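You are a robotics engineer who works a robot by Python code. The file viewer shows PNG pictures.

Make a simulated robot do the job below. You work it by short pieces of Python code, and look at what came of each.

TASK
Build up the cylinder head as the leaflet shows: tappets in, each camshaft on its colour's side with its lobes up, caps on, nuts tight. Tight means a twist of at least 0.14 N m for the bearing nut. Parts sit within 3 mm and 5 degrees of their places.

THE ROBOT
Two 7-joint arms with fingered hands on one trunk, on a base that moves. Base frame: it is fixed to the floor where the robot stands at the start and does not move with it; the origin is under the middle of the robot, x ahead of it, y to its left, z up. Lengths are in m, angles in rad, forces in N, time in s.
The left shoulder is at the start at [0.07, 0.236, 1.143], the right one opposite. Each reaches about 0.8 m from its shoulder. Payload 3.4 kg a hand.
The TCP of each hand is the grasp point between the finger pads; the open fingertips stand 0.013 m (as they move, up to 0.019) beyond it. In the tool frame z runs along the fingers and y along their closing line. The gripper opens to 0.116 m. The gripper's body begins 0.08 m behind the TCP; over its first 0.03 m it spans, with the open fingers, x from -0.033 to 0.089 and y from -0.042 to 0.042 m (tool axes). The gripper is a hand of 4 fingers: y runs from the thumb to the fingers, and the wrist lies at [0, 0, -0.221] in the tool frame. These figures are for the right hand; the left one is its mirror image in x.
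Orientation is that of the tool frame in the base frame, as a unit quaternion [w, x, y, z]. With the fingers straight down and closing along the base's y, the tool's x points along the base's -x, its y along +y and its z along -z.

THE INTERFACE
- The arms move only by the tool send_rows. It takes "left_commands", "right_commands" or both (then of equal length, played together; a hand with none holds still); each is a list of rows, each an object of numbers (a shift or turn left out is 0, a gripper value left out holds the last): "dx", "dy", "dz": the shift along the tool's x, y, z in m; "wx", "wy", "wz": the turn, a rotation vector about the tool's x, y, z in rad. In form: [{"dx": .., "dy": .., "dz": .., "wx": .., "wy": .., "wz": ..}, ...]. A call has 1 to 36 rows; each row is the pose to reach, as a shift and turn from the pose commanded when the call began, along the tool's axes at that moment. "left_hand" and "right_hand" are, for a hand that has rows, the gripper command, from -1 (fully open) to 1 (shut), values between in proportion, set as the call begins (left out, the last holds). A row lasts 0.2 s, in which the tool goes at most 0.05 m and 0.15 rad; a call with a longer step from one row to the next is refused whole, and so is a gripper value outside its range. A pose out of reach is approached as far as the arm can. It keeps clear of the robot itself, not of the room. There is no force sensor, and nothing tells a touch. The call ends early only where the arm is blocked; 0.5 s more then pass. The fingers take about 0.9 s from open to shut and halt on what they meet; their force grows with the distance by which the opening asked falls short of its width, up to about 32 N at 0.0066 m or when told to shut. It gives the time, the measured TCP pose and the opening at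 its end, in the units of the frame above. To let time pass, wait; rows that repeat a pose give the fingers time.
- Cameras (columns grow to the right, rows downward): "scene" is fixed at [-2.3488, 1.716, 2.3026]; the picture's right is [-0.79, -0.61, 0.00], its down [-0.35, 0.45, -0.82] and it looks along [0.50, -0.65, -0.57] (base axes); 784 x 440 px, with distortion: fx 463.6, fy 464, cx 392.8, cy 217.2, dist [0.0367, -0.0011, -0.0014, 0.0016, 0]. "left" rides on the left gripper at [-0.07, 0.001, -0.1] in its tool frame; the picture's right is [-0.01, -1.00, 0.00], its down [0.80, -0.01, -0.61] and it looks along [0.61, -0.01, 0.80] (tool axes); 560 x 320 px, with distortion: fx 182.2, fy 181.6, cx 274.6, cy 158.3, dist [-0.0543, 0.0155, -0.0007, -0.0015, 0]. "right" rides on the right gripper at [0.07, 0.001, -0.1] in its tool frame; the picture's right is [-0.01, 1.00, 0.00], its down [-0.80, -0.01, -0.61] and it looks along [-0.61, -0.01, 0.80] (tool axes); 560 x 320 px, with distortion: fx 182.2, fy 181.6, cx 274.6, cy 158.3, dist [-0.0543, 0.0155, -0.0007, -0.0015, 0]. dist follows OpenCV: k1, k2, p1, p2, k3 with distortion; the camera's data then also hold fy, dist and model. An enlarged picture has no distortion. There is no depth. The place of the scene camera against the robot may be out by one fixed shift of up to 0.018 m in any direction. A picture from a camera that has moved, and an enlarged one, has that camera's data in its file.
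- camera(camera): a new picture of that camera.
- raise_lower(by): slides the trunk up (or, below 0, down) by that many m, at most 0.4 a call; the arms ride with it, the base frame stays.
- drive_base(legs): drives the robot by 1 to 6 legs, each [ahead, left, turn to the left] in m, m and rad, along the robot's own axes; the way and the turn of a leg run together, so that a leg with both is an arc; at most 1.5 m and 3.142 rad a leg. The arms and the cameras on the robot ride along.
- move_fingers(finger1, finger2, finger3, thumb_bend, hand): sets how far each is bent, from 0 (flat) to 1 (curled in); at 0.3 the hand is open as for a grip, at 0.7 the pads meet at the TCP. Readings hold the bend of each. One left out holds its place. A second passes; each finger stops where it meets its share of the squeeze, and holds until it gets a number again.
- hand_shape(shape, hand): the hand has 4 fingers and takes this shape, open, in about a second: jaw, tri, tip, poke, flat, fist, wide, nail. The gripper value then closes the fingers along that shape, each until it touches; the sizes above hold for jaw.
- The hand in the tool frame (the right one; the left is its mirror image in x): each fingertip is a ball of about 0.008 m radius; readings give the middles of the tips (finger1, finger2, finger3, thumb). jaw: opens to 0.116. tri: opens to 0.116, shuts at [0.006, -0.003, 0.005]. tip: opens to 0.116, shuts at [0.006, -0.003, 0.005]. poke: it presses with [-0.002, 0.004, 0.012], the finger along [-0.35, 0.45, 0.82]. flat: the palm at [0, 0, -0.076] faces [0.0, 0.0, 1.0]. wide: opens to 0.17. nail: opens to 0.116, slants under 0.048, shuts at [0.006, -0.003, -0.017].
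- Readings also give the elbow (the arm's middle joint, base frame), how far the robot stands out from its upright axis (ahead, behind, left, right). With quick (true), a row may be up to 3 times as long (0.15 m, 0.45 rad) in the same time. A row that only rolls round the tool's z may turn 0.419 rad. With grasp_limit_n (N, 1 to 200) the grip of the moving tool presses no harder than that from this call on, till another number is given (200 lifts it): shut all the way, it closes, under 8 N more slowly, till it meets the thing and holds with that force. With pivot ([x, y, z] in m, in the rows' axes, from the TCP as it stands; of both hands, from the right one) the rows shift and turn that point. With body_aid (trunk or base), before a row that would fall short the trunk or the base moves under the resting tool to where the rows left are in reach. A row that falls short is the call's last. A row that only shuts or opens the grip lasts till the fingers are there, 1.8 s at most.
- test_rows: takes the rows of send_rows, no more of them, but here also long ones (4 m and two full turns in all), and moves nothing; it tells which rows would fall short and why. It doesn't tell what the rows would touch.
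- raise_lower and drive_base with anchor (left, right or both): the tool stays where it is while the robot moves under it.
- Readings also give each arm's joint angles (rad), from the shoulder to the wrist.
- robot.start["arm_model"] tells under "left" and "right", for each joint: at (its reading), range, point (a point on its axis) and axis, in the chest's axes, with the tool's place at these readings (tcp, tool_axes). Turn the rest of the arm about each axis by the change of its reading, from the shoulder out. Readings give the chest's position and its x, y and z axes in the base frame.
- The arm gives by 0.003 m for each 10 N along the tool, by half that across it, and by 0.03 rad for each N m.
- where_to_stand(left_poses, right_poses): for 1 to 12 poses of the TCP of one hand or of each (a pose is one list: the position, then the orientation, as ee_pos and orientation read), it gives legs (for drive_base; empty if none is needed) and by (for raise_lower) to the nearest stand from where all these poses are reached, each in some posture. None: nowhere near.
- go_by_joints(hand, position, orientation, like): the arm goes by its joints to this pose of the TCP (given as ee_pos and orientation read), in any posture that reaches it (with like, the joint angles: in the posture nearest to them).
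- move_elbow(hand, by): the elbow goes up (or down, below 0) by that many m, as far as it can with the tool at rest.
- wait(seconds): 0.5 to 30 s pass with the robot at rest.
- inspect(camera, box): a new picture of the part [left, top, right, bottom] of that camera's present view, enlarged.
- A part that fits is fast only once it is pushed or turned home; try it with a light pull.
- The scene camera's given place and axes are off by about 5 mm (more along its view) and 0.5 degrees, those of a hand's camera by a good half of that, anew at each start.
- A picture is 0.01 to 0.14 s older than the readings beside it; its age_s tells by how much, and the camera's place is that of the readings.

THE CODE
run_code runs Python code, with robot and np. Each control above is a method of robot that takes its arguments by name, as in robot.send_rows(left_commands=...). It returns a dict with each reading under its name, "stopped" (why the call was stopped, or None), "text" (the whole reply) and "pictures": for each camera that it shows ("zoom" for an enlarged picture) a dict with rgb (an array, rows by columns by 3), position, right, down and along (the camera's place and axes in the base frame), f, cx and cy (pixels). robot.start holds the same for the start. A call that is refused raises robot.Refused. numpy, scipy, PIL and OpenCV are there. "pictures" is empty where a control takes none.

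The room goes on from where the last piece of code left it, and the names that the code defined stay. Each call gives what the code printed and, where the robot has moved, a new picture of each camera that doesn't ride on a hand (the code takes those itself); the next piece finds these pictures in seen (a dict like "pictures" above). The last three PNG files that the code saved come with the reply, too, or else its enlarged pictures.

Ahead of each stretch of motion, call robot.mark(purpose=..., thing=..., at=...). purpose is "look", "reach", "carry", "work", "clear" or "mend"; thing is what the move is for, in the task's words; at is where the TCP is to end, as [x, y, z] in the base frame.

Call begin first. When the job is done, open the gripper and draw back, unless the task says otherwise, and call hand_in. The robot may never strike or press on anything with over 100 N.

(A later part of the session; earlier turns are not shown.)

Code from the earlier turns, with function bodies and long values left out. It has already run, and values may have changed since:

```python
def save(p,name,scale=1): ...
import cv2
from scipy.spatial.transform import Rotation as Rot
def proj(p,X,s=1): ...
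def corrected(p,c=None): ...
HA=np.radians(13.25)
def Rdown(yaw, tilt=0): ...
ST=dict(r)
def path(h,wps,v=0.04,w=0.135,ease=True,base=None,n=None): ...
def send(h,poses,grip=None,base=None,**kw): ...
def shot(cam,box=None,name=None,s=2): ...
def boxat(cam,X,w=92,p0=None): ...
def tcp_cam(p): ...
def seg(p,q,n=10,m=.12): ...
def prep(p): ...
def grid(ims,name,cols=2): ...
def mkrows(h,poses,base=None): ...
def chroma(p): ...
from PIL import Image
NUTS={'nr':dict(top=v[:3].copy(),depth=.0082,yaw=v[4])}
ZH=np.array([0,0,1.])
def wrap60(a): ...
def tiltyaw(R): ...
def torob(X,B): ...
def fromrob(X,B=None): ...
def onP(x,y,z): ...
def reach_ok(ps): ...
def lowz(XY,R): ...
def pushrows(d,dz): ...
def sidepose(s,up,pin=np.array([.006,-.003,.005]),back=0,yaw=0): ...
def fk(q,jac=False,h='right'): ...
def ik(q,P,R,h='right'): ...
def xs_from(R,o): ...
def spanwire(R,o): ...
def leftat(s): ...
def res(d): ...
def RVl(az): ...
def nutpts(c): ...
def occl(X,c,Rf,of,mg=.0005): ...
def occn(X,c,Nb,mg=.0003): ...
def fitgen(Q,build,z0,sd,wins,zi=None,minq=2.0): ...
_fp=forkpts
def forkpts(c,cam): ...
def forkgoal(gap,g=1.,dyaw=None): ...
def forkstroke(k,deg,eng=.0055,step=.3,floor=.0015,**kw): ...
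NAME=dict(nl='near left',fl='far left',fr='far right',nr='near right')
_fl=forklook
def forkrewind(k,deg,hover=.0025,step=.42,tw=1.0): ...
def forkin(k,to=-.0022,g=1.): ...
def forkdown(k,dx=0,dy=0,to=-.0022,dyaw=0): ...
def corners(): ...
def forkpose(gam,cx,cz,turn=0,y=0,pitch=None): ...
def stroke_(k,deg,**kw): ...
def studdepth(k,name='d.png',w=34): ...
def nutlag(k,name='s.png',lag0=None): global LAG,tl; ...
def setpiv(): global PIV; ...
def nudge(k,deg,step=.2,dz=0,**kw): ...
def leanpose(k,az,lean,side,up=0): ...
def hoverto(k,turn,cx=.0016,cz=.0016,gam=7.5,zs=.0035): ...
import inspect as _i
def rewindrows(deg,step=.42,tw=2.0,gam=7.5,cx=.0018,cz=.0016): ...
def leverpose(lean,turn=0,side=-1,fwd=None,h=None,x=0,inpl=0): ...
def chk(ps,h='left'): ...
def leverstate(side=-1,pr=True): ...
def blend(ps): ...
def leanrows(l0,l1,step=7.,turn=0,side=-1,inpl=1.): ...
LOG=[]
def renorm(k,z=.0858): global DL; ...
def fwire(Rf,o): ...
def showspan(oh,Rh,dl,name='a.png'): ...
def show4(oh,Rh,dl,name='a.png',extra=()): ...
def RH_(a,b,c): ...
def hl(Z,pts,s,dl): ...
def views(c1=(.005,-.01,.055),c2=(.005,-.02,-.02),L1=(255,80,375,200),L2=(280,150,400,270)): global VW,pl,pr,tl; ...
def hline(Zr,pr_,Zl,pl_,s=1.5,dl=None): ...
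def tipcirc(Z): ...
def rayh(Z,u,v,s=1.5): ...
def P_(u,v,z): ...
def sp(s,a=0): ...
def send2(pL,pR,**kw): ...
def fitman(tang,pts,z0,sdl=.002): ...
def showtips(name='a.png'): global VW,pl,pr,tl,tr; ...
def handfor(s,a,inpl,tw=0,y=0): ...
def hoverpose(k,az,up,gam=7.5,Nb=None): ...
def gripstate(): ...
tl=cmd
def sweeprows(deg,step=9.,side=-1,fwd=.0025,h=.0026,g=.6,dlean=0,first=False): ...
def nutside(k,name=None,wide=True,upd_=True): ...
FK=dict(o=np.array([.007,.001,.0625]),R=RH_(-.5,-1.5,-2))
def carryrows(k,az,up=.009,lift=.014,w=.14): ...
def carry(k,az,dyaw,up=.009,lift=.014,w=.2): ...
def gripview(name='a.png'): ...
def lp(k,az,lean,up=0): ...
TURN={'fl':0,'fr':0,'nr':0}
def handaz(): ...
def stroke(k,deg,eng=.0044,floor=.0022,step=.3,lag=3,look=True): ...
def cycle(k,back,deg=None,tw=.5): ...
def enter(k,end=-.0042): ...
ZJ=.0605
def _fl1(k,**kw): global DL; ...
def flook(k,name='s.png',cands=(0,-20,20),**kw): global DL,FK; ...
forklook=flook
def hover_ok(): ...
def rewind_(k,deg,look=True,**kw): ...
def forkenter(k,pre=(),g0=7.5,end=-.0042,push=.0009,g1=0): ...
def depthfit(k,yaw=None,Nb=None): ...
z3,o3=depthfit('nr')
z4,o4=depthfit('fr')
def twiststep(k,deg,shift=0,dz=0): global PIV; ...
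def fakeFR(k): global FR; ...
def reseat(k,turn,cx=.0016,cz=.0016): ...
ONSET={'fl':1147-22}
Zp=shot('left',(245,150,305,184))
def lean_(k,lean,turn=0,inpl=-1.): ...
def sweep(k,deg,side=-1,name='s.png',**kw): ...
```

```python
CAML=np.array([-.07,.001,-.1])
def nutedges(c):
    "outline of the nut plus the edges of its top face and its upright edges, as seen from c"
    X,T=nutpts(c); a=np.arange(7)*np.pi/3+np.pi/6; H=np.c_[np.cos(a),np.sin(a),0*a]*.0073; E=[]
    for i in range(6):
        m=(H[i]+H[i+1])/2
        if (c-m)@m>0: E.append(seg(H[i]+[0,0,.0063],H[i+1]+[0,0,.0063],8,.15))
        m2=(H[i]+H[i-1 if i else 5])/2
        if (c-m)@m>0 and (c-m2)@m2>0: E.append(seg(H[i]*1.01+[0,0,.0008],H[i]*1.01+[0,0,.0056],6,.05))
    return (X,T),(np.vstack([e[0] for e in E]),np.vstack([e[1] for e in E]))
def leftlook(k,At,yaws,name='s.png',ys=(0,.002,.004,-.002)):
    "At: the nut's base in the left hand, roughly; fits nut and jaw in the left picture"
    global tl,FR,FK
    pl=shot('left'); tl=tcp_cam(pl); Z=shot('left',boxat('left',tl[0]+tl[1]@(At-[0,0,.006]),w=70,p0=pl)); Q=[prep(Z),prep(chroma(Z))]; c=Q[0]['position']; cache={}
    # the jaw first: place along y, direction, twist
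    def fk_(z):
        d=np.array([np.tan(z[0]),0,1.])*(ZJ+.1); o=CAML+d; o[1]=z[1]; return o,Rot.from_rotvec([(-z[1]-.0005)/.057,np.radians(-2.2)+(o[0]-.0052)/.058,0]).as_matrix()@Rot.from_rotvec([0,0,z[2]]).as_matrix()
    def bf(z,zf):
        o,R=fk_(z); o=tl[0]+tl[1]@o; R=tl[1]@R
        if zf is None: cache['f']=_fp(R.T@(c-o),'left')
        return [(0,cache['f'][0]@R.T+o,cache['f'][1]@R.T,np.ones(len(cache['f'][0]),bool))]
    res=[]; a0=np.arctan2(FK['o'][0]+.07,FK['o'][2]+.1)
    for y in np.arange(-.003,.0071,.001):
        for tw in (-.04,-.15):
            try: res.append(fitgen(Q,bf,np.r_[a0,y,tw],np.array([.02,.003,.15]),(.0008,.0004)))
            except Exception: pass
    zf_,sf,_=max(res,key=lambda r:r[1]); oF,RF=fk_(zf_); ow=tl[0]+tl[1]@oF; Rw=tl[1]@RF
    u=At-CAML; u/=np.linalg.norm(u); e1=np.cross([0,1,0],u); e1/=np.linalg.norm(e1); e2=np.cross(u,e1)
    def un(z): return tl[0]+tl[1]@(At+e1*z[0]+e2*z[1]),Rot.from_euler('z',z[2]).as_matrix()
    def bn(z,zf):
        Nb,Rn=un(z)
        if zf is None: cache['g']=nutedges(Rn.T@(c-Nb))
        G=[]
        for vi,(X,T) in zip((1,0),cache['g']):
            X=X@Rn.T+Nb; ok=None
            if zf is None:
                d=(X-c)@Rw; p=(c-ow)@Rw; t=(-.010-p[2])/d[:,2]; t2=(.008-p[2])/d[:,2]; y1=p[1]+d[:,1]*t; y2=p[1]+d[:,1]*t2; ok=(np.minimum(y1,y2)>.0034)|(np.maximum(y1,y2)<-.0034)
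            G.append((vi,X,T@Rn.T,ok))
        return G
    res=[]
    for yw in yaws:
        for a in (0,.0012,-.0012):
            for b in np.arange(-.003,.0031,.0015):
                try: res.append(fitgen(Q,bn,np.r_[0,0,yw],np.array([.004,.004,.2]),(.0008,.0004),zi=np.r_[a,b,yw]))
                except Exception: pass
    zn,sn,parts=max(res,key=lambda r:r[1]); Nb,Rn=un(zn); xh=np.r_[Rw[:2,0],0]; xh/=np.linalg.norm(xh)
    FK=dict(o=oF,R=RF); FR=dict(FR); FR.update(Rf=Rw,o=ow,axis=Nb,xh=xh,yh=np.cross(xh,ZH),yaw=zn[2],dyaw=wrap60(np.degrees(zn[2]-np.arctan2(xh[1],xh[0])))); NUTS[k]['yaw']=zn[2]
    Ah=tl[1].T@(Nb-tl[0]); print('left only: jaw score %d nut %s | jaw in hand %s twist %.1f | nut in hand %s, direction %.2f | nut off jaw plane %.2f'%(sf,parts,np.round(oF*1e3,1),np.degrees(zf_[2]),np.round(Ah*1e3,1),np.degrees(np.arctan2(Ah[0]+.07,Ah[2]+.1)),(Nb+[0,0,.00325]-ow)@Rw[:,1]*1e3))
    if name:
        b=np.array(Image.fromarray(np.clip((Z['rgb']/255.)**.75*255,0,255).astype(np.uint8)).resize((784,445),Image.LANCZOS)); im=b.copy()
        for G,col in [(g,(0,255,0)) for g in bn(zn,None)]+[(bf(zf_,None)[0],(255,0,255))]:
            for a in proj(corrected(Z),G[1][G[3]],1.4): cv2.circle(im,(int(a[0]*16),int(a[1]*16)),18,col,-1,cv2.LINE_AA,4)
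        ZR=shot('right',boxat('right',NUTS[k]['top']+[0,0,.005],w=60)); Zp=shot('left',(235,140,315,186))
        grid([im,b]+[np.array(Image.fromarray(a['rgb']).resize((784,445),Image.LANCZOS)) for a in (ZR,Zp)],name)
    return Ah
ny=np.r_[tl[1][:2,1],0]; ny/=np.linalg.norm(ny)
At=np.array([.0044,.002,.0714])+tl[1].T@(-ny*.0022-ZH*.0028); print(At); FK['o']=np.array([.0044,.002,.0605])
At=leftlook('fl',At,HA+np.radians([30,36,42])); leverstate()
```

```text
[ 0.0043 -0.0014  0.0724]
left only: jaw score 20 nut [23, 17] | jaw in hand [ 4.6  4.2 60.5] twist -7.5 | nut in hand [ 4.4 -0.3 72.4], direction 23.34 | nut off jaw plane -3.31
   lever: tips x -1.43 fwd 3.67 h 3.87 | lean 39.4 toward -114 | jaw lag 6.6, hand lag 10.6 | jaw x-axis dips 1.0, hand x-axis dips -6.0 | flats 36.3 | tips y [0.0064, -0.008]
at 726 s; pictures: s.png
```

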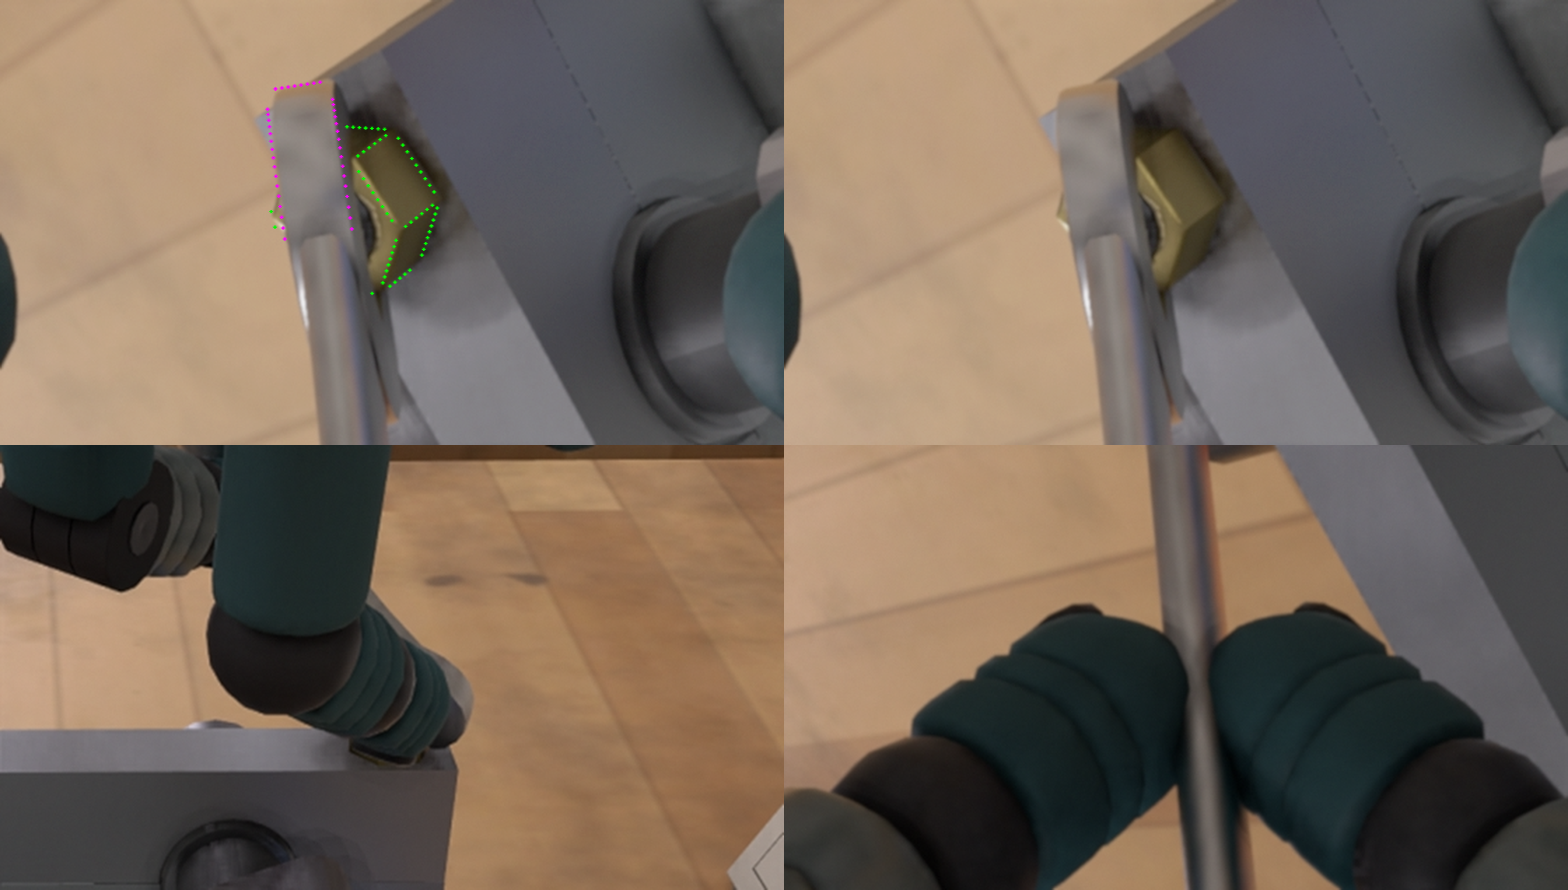

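```python
def pull(k,deg,dy=0):
    "small turn of the leaning hand about the nut's axis, judged from the left camera"
    global At
    y0=NUTS[k]['yaw']; A=tl[0]+tl[1]@At; A0=At.copy(); n=max(2,int(np.ceil(abs(deg)/8+.9))); wt=np.ones(n); wt[0]=.7; wt[-1]=.55; ps=[]
    for s in np.cumsum(wt)/wt.sum(): R=Rot.from_euler('z',-np.radians(deg)*s).as_matrix()@tl[1]; ps.append((A-R@(At-np.array([0,dy,0])*s),R))
    r=robot.test_rows(left_commands=mkrows('left',ps,tl))
    if not r['text'].startswith('every row'): print(r['text'][:500]); return
    robot.mark(purpose='work',thing='bearing nut (%s)'%NAME[k],at=[float(a) for a in ps[-1][0]])
    send('left',ps,base=tl); At=leftlook(k,At,[y0-np.radians(deg),y0-np.radians(deg*.4)]); S=leverstate(); d=np.degrees(y0-FR['yaw']); TURN[k]+=d; u=A0-CAML; e=np.cross([0,1,0],u); e/=np.linalg.norm(e)
    print('   t %.1f nut turned %.1f of %.1f, %.0f past seat | hand gave %.2f mm (camera), %s (readings)'%(ST['time_s'],d,deg,TURN[k]-ONSET[k],(At-A0)@e/abs(e[0])*np.sign(e[0])*1e3,np.round(tl[1].T@(tl[0]-ps[-1][0])*1e3,1)),ST['left_joint angles']); return d
pull('fl',7)
```

```text
left only: jaw score 21 nut [19, 17] | jaw in hand [ 4.5  4.3 60.5] twist -10.3 | nut in hand [ 4.4  0.3 72.4], direction 23.34 | nut off jaw plane -2.85
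   lever: tips x -1.56 fwd 3.28 h 3.64 | lean 39.5 toward -119 | jaw lag 6.2, hand lag 12.3 | jaw x-axis dips 2.9, hand x-axis dips -6.0 | flats 31.3 | tips y [0.0071, -0.008]
   t 726.5 nut turned 5.1 of 7.0, 63 past seat | hand gave 0.02 mm (camera), [ 0.9 -0.6 -1. ] (readings) [1.597, 0.187, -2.253, 1.604, -1.979, 1.393, -0.74]
at 727 s; pictures: scene, s.png
```

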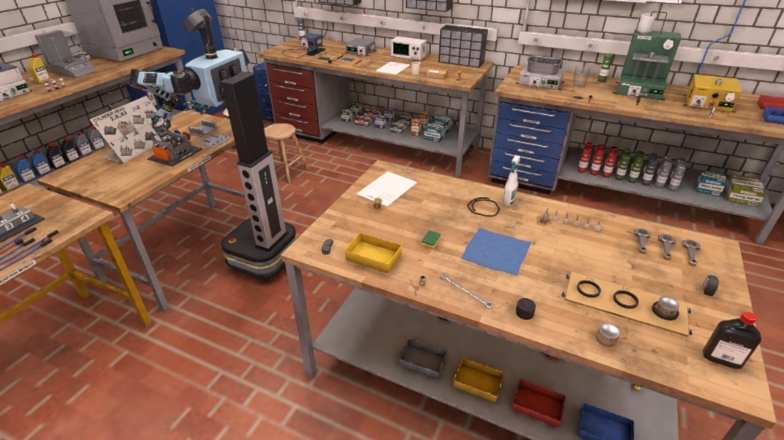

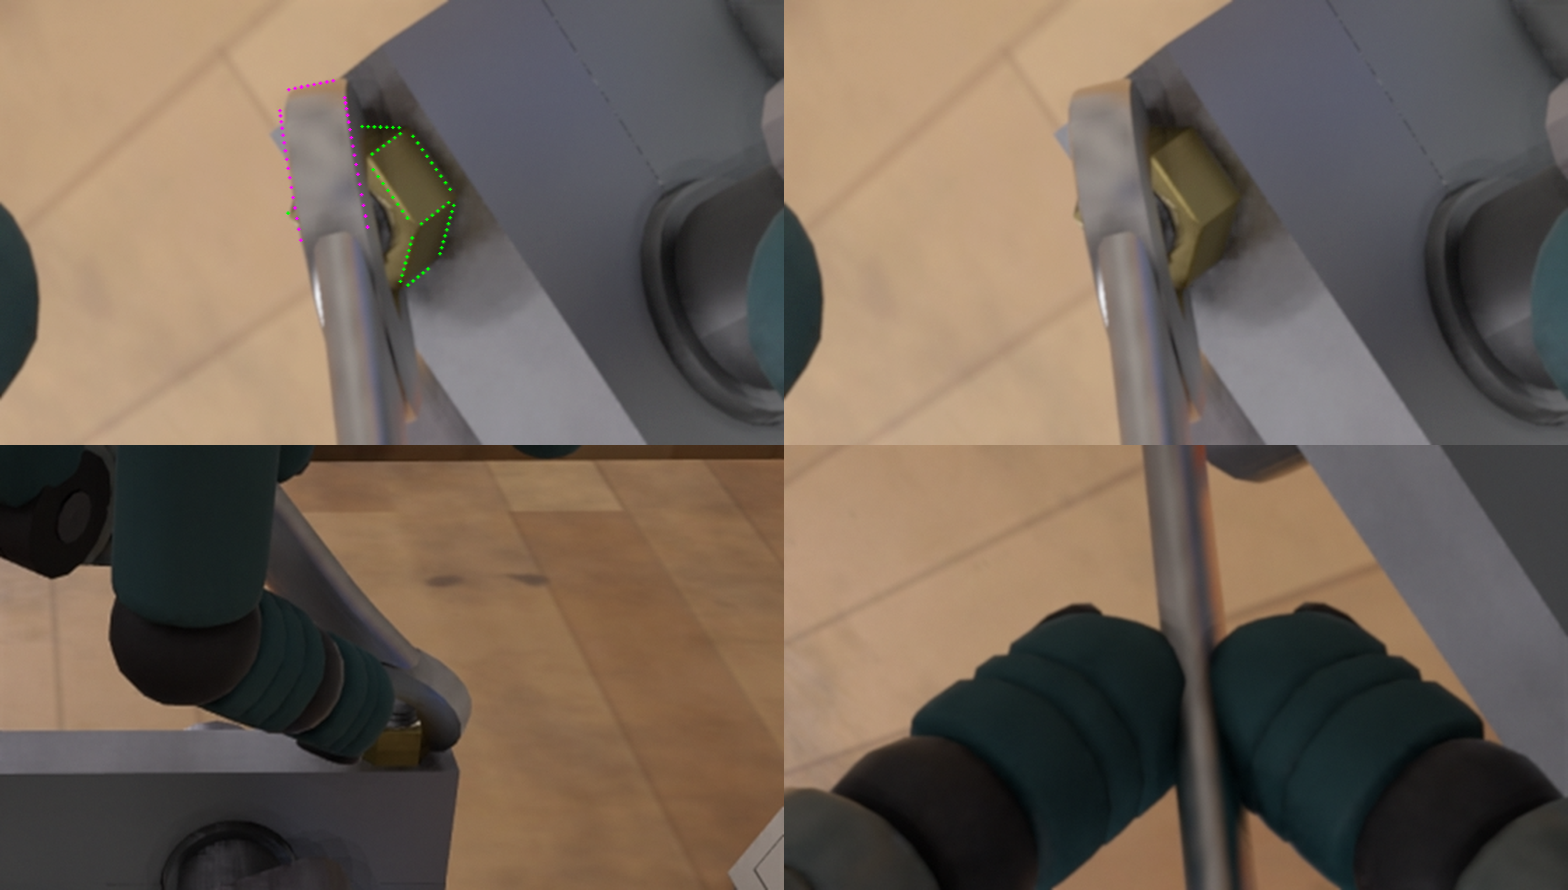

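```python
pull('fl',8)
```

```text
left only: jaw score 19 nut [21, 16] | jaw in hand [12.3  5.2 60.5] twist -9.0 | nut in hand [ 4.9  0.4 72.2], direction 23.51 | nut off jaw plane -4.94
   lever: tips x 6.19 fwd 6.45 h 4.88 | lean 41.9 toward -122 | jaw lag 7.4, hand lag 17.1 | jaw x-axis dips -3.9, hand x-axis dips -6.1 | flats 27.7 | tips y [0.0071, -0.008]
   t 727.5 nut turned 3.6 of 8.0, 67 past seat | hand gave 0.61 mm (camera), [-1.3  0.9 -0.2] (readings) [1.593, 0.264, -2.238, 1.717, -2.103, 1.386, -0.808]
at 727 s; pictures: scene, s.png
```

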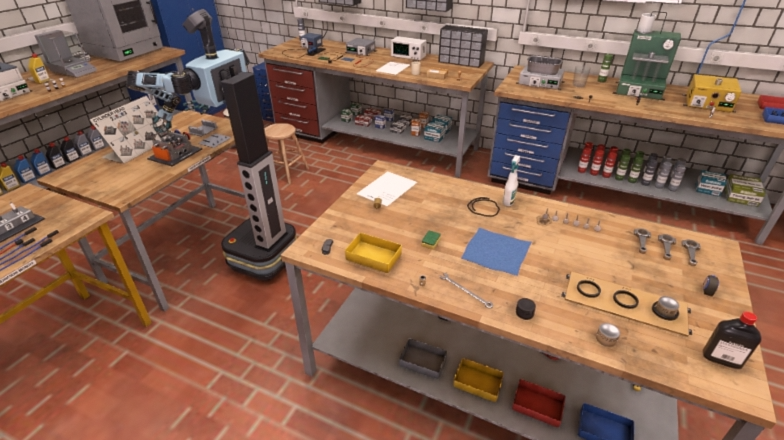

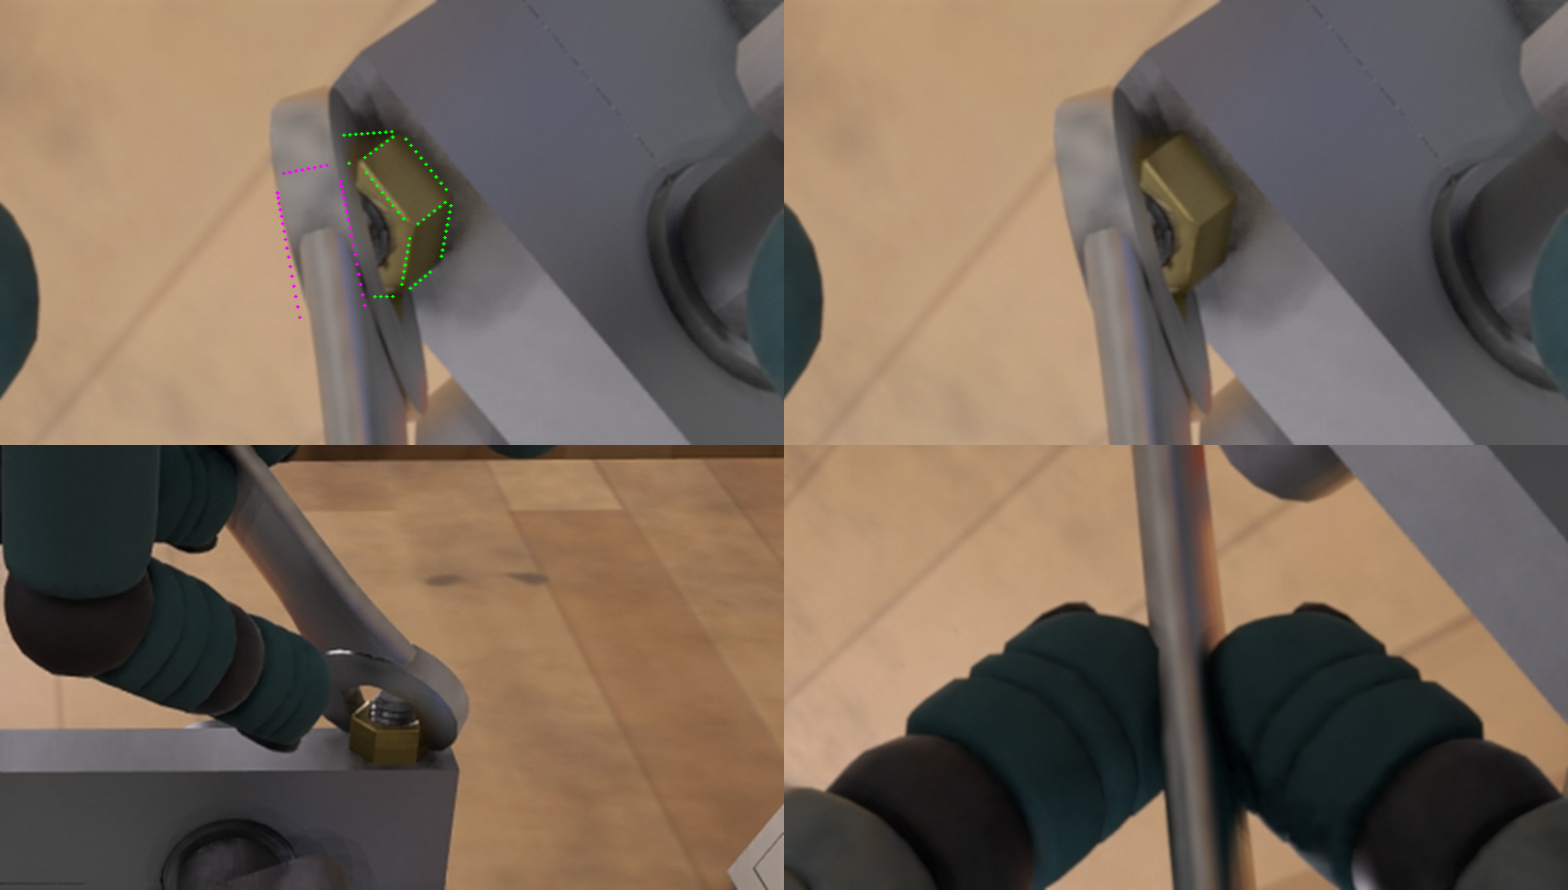

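```python
FK['o']=np.array([.005,.004,.0605])
_ll=leftlook
def unload(k,deg):
    global At
    y0=NUTS[k]['yaw']; A=tl[0]+tl[1]@At; A0=At.copy(); ps=[]
    for s in (.4,.85,1): R=Rot.from_euler('z',np.radians(deg)*s).as_matrix()@tl[1]; ps.append((A-R@At,R))
    robot.mark(purpose='clear',thing='bearing nut (%s)'%NAME[k],at=[float(a) for a in ps[-1][0]])
    send('left',ps,base=tl); At=leftlook(k,At,[y0]); S=leverstate(); u=A0-CAML; e=np.cross([0,1,0],u); e/=np.linalg.norm(e)
    print('   t %.1f nut went back %.1f | hand sprang %.2f mm (camera), %s (readings)'%(ST['time_s'],np.degrees(FR['yaw']-y0),-(At-A0)@e/abs(e[0])*np.sign(e[0])*1e3,np.round(tl[1].T@(tl[0]-ps[-1][0])*1e3,1)))
unload('fl',12)
```

```text
left only: jaw score 26 nut [12, 2] | jaw in hand [ 5.7  3.6 60.5] twist -6.2 | nut in hand [ 3.9  2.7 72.6], direction 23.19 | nut off jaw plane 0.09
   lever: tips x 1.07 fwd 0.89 h 2.11 | lean 39.0 toward -120 | jaw lag 3.6, hand lag 7.4 | jaw x-axis dips -0.9, hand x-axis dips -6.2 | flats 30.1 | tips y [0.0071, -0.008]
   t 729.1 nut went back 2.5 | hand sprang 1.17 mm (camera), [ 5.5 -0.5  1.5] (readings)
at 729 s; pictures: scene, s.png
```

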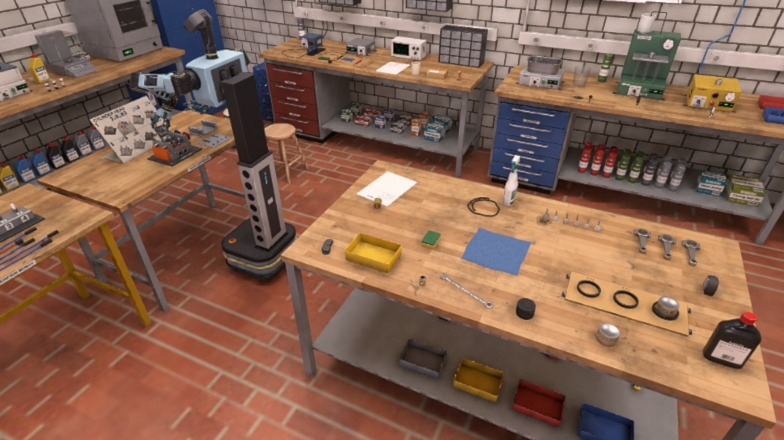

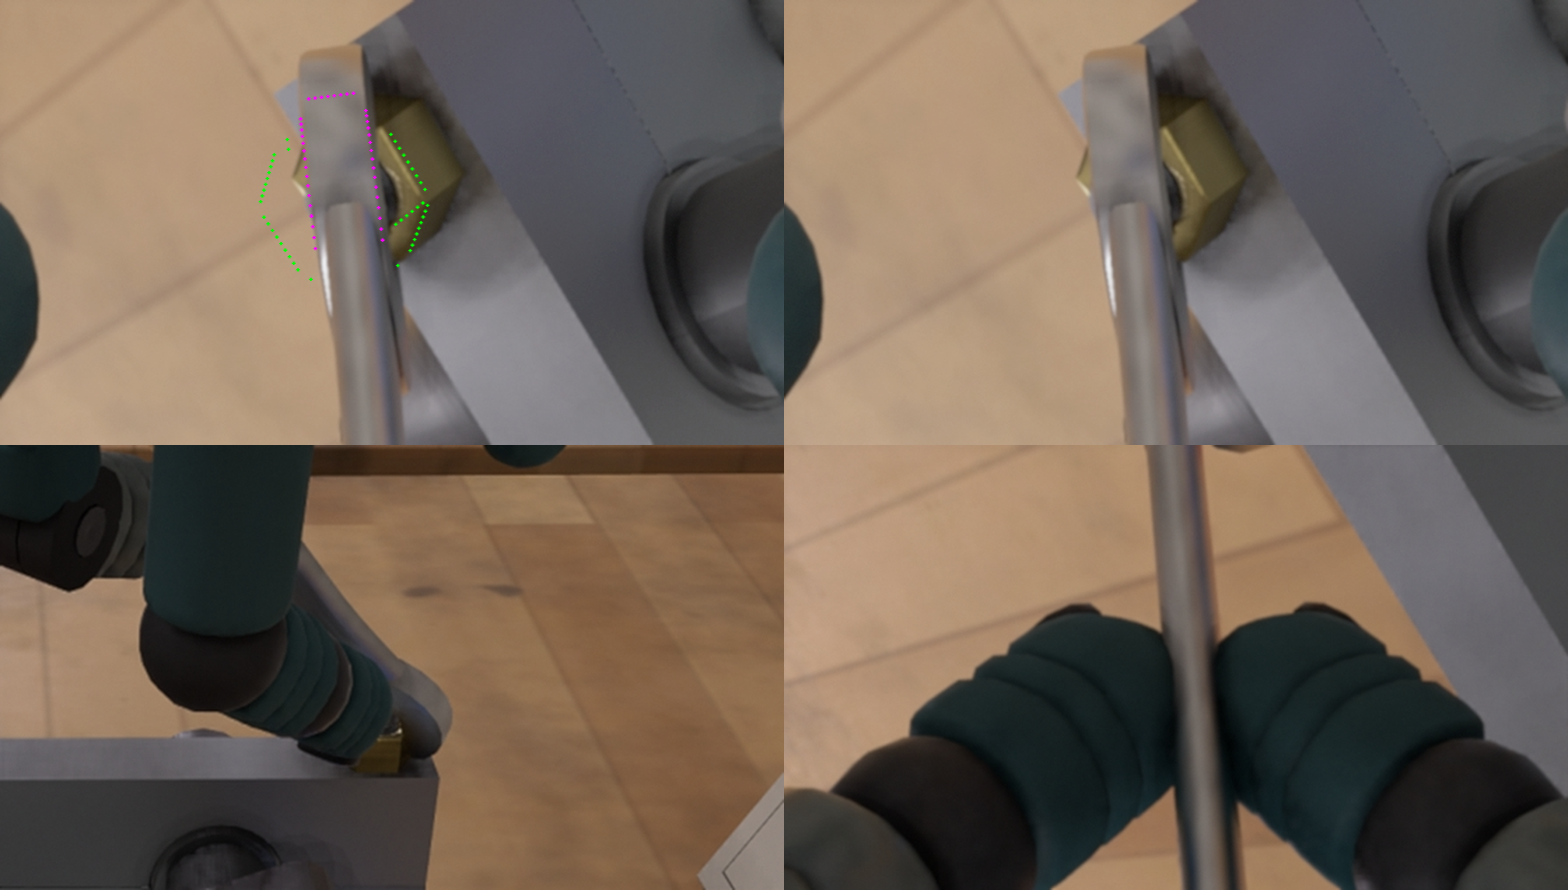

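```python
srcL=_i.getsource(_ll)
exec(srcL.replace("for a in (0,.0012,-.0012):","for a in (0,.0012,-.0012,.0024,-.0024,.0036,-.0036):").replace("for tw in (-.04,-.15):","for tw,da in ((-.04,0),(-.15,0),(-.06,.012),(-.06,-.012),(-.06,-.024),(-.15,.012)):").replace("np.r_[a0,y,tw],np.array([.02,.003,.15]),(.0008,.0004))","np.r_[a0+da,y,tw],np.array([.01,.003,.15]),(.0008,.0004))").replace("zf_,sf,_=max(res,key=lambda r:r[1])","zf_,sf,_=max([r for r in res if abs(r[0][0]-a0)<.032],key=lambda r:r[1])").replace("np.r_[0,0,yw],np.array([.004,.004,.2])","np.r_[a,b,yw],np.array([.004,.004,.2])"))
FK['o']=np.array([.003,.0036,.0605]); A0=np.array([.0049,.0004,.0722])
At=leftlook('fl',np.array([.002,.0,.0733]),[HA+np.radians(28)]); leverstate(); print('sprang',(np.arctan2(A0[0]+.07,A0[2]+.1)-np.arctan2(At[0]+.07,At[2]+.1))*188/np.cos(.41))
```

```text
left only: jaw score 28 nut [27, 12] | jaw in hand [ 2.5  4.6 60.5] twist -3.9 | nut in hand [ 1.7 -0.3 73.4], direction 22.45 | nut off jaw plane -3.91
   lever: tips x -1.05 fwd 3.54 h 4.99 | lean 39.4 toward -121 | jaw lag 6.3, hand lag 6.4 | jaw x-axis dips 0.2, hand x-axis dips -6.2 | flats 29.1 | tips y [0.0071, -0.008]
sprang 3.777323357967457
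at 729 s; pictures: s.png
```

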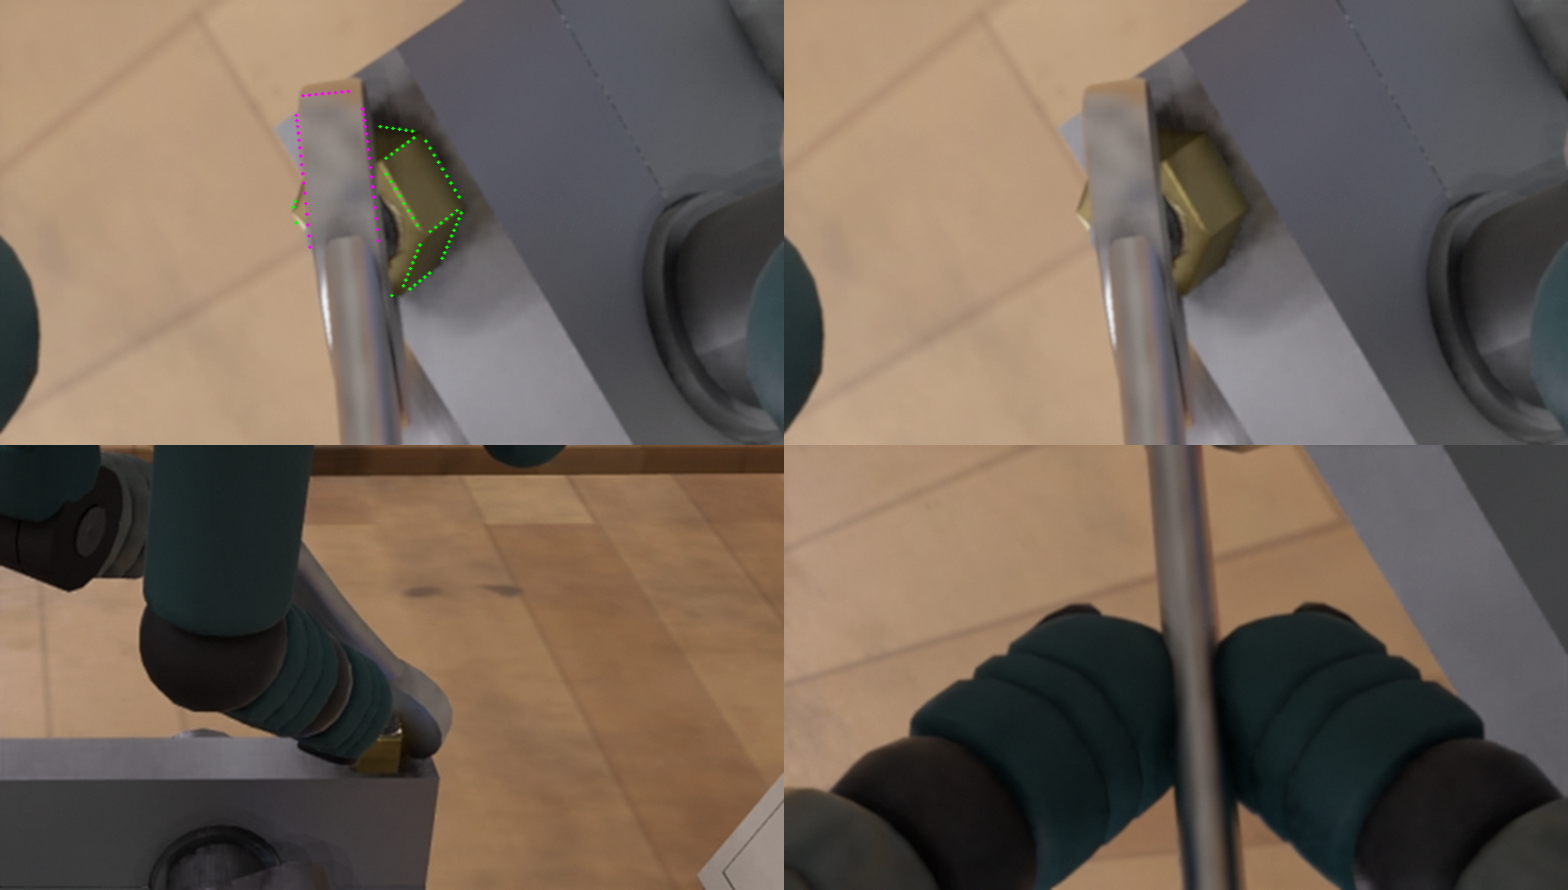

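```python
NUTS['fr'].update(top=z4[:3]+[0,0,.0062],depth=.0062,yaw=HA+np.radians(8)); NUTS['nr'].update(top=z3[:3]+[0,0,.0082],depth=.0082,yaw=z3[3])
FK=dict(o=np.array([.002,.003,.0605]),R=RH_(-3,-2,-3)); DL=np.array([.0005,-.003,.002])
def carry(k,az,dyaw,up=.009,lift=.014,w=.3,un=0):
    "lift straight, then go over to nut k while the hand turns by about dyaw deg (anticlockwise) and stands up"
    E,th,t0,t1,w0,y0,w1,y1=carryrows(k,az,up); Q=Rot.from_euler('z',np.radians(un)).as_matrix(); R0=Q@tl[1]; w0,y0=tiltyaw(R0); a=np.radians(dyaw); dy=a+((y1-y0-a+np.pi)%(2*np.pi)-np.pi)
    ps=[(t0+ZH*lift*s-R0@th,R0) for s in (.2,.65,1.05)]; n=int(np.ceil(max(np.hypot(np.linalg.norm(w1-w0)/.11,dy/w),np.linalg.norm(t1-t0)/.025)+1.5)); wt=np.ones(n); wt[0]=.4; wt[-1]=.35
    for s in np.cumsum(wt)/wt.sum():
        b=min(1,s*1.6); R=Rot.from_rotvec(w0*(1-b)+w1*s*s).as_matrix()@Rdown(y0+dy*s); t=t0+ZH*lift+(t1-t0-ZH*lift)*s+ZH*.012*np.sin(np.pi*s); ps.append((t-R@th,R))
    r=robot.test_rows(left_commands=mkrows('left',ps,tl)); print(len(ps),np.round(chk(ps)[-1],2),r['text'][:18])
    if not r['text'].startswith('every row'): print(r['text'][:600]); return
    robot.mark(purpose='carry',thing='spanner to bearing nut (%s)'%NAME[k],at=[float(a) for a in E[0]])
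    send('left',ps,base=tl,quick=True); print('t',ST['time_s'],ST['left_joint angles'],ST['left_fingertips'][1:3])
    for y in (.003,.001):
        pass
    forklook(k,wide=True); corners(); gripstate()
carry('fr',185,222,un=3,up=.008)
```

```text
18 [ 1.3   0.37 -1.65  1.55 -2.    1.4   2.85] every row is in re
t 733.2 [1.279, 0.382, -1.623, 1.566, -2.023, 1.419, 2.848] [[0.019, 0.0071, 0.0032], [0.0184, -0.008, 0.0029]]
fr score 191 [49, 79, 42, 21] | nut base [0.5827 0.3056 0.9766] flats 7.2 | nut from jaw: x -2.54 y 0.07, tips over nut top 9.18, dyaw -2.3 | jaw tilt x 7.4 y 0.0 | in hand [ 4.54  2.66 62.62] rot [-2.7 -2.3 -7.2] | DL [ 0.5 -2.3  2.9]
   low prong: -3.01 outside its flat, height 7.08 | high prong: 3.33 outside, height 8.80 | y -0.19
   pinch at s 61.1, handle 1.9 toward +x | ring at [ 47.1  -9.1 -81.2]
at 733 s; pictures: scene, s.png
```

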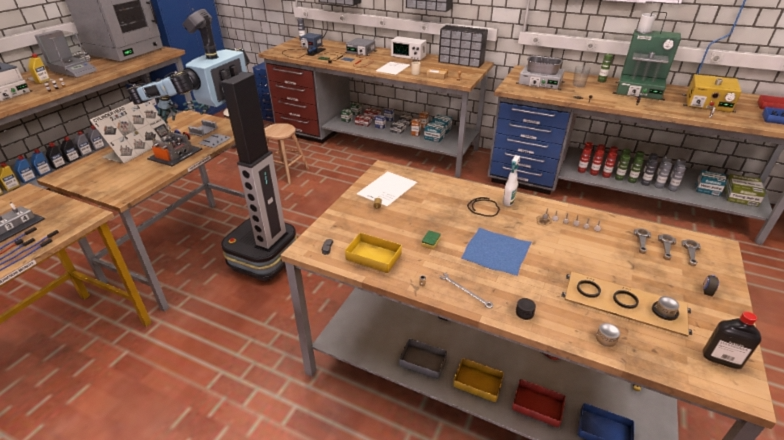

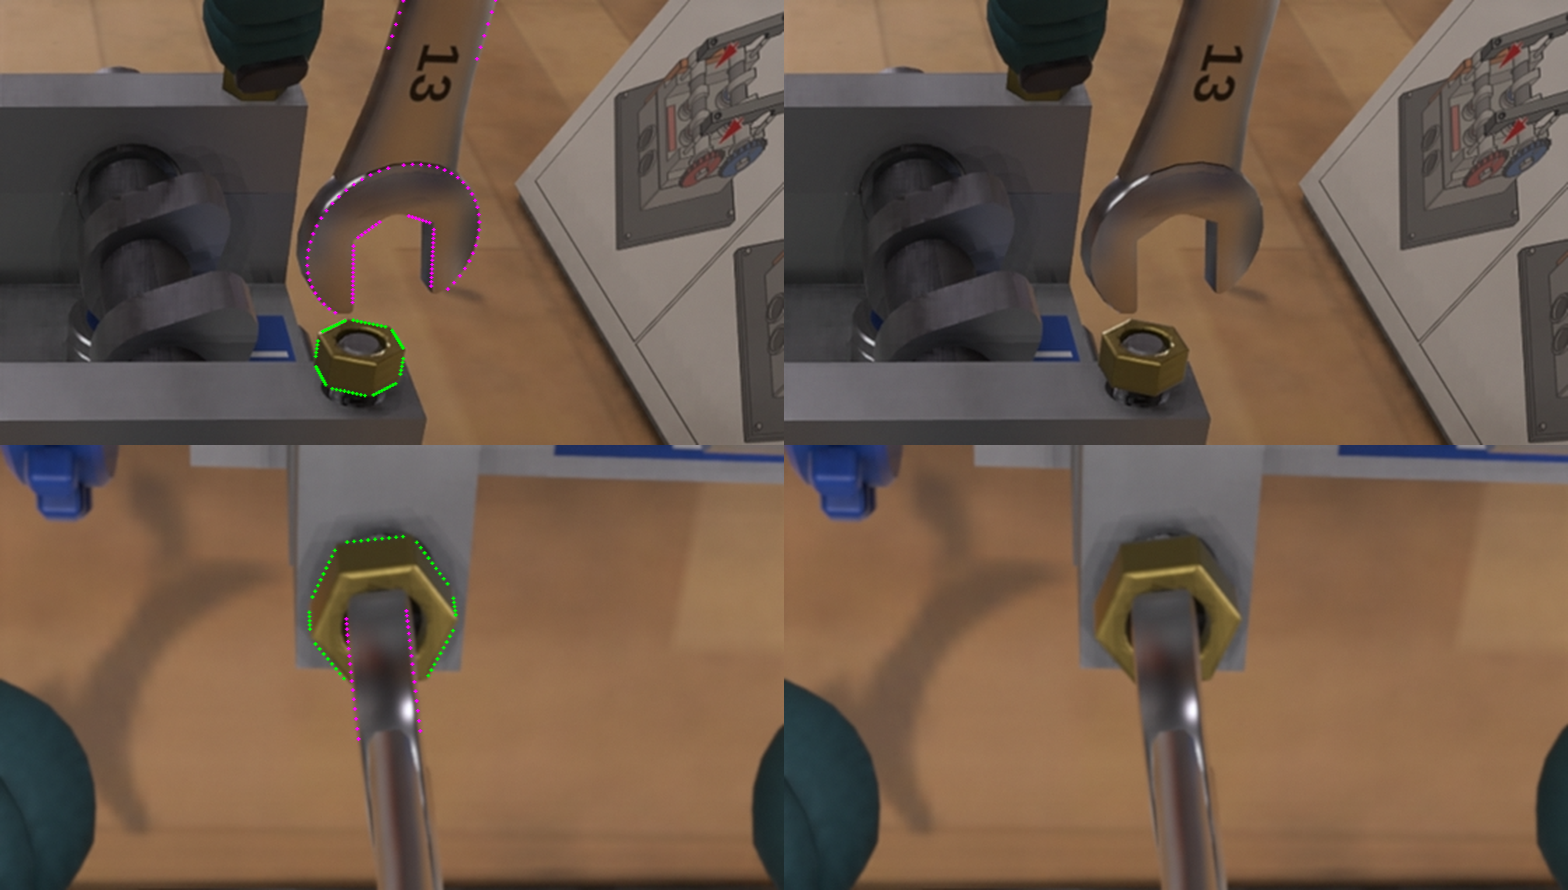

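```python
X0=.0037
def _fl1(k,**kw):
    global DL
    o=CAML+(FK['o']-CAML)*(ZJ-CAML[2])/(FK['o'][2]-CAML[2]); DL=DL+tl[1]@(o-FK['o']); FK['o']=o
    w=Rot.from_matrix(FK['R']).as_rotvec(); w[0]=(-o[1]+np.mean(ST['left_fingertips'][1:3],0)[1])/.057; w[1]=np.radians(-2.2)+(o[0]-X0)/.058; FK['R']=Rot.from_rotvec(w).as_matrix(); return _fl(k,**kw)
def hoverto(k,turn,cx=.0018,cz=.0016,gam=7.5):
    E=forkpose(gam,cx,.004,turn=turn); ps=path('left',[E,forkpose(gam,cx,cz,turn=turn)],v=.004,w=.1,base=tl)
    robot.mark(purpose='work',thing='bearing nut (%s)'%NAME[k],at=[float(a) for a in ps[-1][0]])
    send('left',ps,base=tl); print('t',ST['time_s'],ST['left_joint angles']); forklook(k)
hoverto('fr',0)
if hover_ok() and enter('fr'): print(handaz()); stroke('fr',(handaz()%360)+127-3)
```

```text
t 734.4 [1.262, 0.433, -1.623, 1.62, -2.039, 1.367, 2.819]
fr score 181 [45, 82, 31, 23] | nut base [0.5827 0.3054 0.9768] flats 7.5 | nut from jaw: x 1.56 y -0.40, tips over nut top 3.86, dyaw 0.9 | jaw tilt x 8.6 y 1.7 | in hand [ 4.02  2.36 61.3 ] rot [-1.9 -1.3 -6.5] | DL [ 0.  -2.7  4.6]
   low prong: 0.97 outside its flat, height 1.62 | high prong: -0.68 outside, height 3.63 | y 0.53
   low prong: 0.97 outside its flat, height 1.62 | high prong: -0.68 outside, height 3.63 | y 0.53
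t 736.5
fr score 158 [31, 78, 37, 13] | nut base [0.5829 0.3059 0.9763] flats 7.5 | nut from jaw: x 0.30 y 0.21, tips over nut top -3.97, dyaw -0.1 | jaw tilt x -1.2 y 2.9 | in hand [ 4.06  2.66 61.99] rot [-2.5 -1.3 -6.5] | DL [-0.1 -3.3  4.8]
   low prong: 0.63 outside its flat, height -5.08 | high prong: -0.19 outside, height -5.36 | y 0.04
-178.7367010460572
t 741.1 [1.398, 0.339, -1.778, 1.388, -1.7, 1.274, -2.707] [[0.019, 0.0071, 0.0032], [0.0184, -0.008, 0.0029]]
fr score 133 [25, 63, 32, 13] | nut base [0.5828 0.3057 0.9754] flats 3.8 | nut from jaw: x 1.00 y 0.58, tips over nut top -2.75, dyaw 3.3 | jaw tilt x -1.1 y 2.5 | in hand [ 3.59  2.54 61.47] rot [-2.1 -1.2 -7.5] | DL [ 0.1 -2.   4.7]
   low prong: 1.28 outside its flat, height -3.87 | high prong: -0.87 outside, height -4.13 | y -0.43
   turned 304, in all 304, hand az -127, hand lag 10.8
at 741 s; pictures: scene, s.png
```

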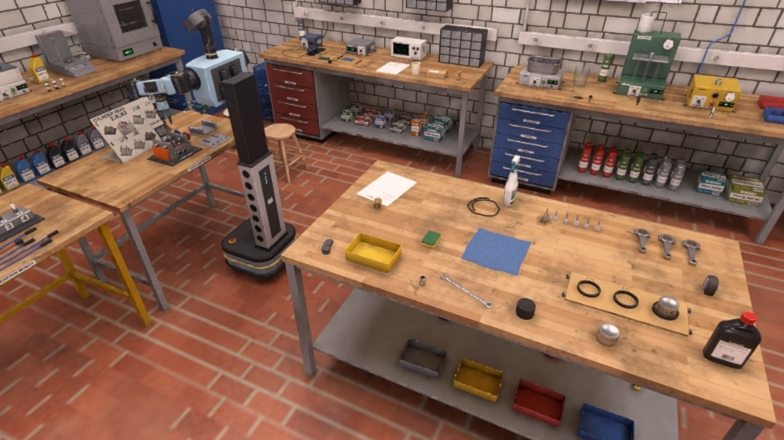

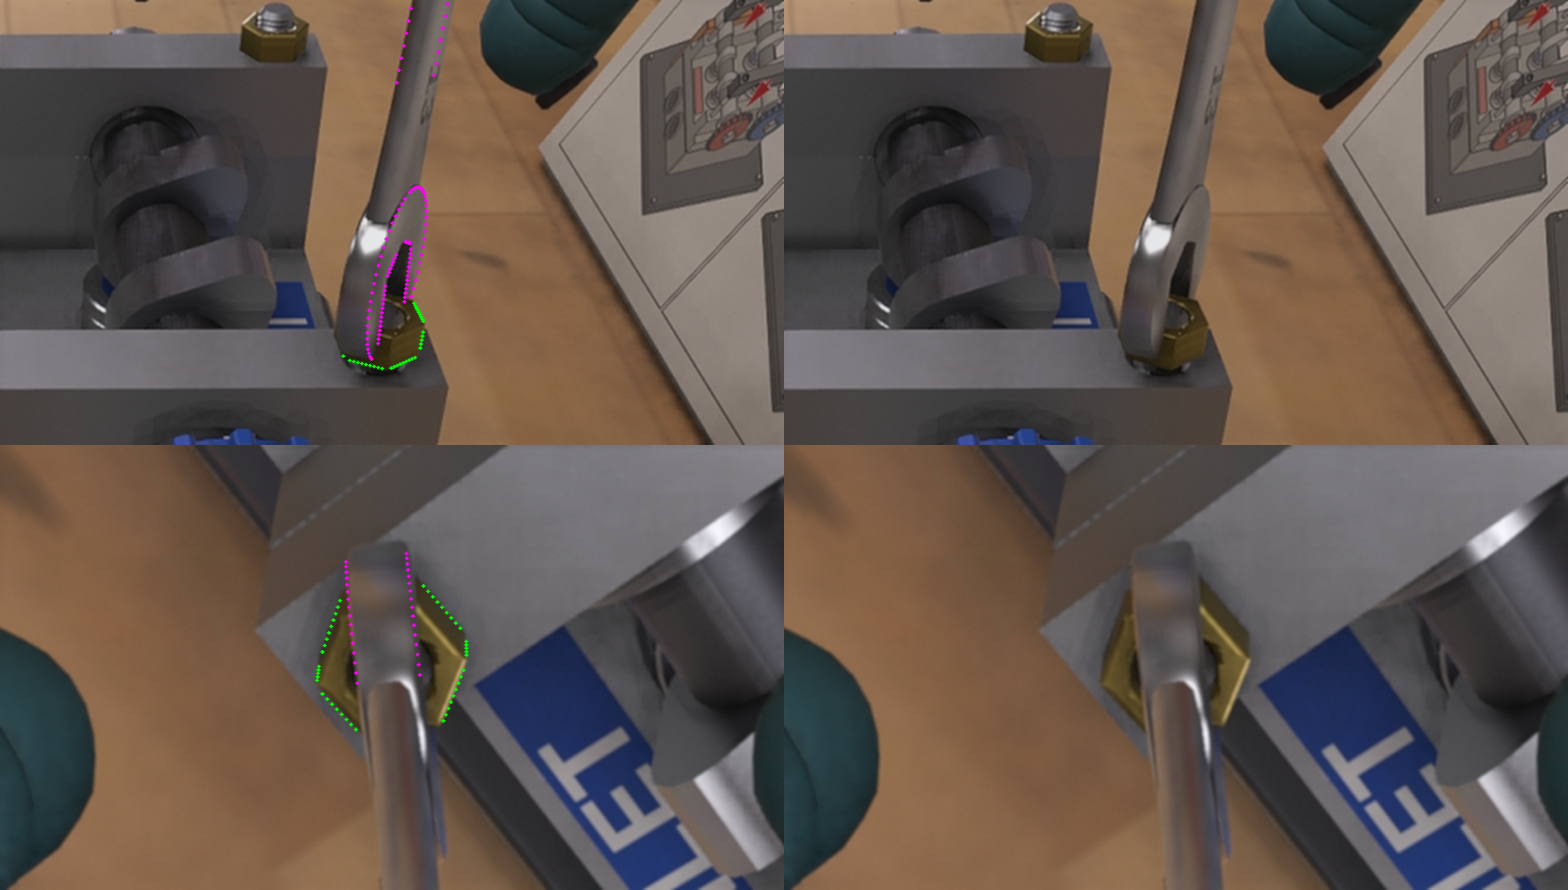

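```python
X0=.0029
print(cycle('fr',300,300))
```

```text
low prong: 1.28 outside its flat, height -3.87 | high prong: -0.87 outside, height -4.13 | y -0.43
t 745.3 [1.246, 0.431, -1.6, 1.588, -2.019, 1.368, 2.721] [[0.0187, 0.0061, 0.0035], [0.0184, -0.008, 0.0029]]
fr score 180 [46, 78, 38, 19] | nut base [0.5824 0.305  0.9759] flats 1.9 | nut from jaw: x 0.28 y 0.47, tips over nut top 3.88, dyaw 0.8 | jaw tilt x 6.8 y 1.4 | in hand [ 4.2   2.42 62.66] rot [-2.  -1.7 -4.2] | DL [-0.8 -1.3  2.8]
   low prong: -0.14 outside its flat, height 1.84 | high prong: 0.49 outside, height 3.44 | y -0.35
   low prong: -0.14 outside its flat, height 1.84 | high prong: 0.49 outside, height 3.44 | y -0.35
t 747.4
fr score 178 [45, 80, 37, 17] | nut base [0.5835 0.3044 0.9752] flats 2.3 | nut from jaw: x 0.13 y -0.16, tips over nut top 1.45, dyaw 1.2 | jaw tilt x -1.8 y 0.3 | in hand [ 3.2   1.09 61.03] rot [-0.5 -2.6 -3.2] | DL [-1.6 -1.4  3.7]
   low prong: 0.50 outside its flat, height 0.41 | high prong: -0.07 outside, height -0.01 | y 0.18
   !! not on
False
at 747 s; pictures: scene, s.png
```

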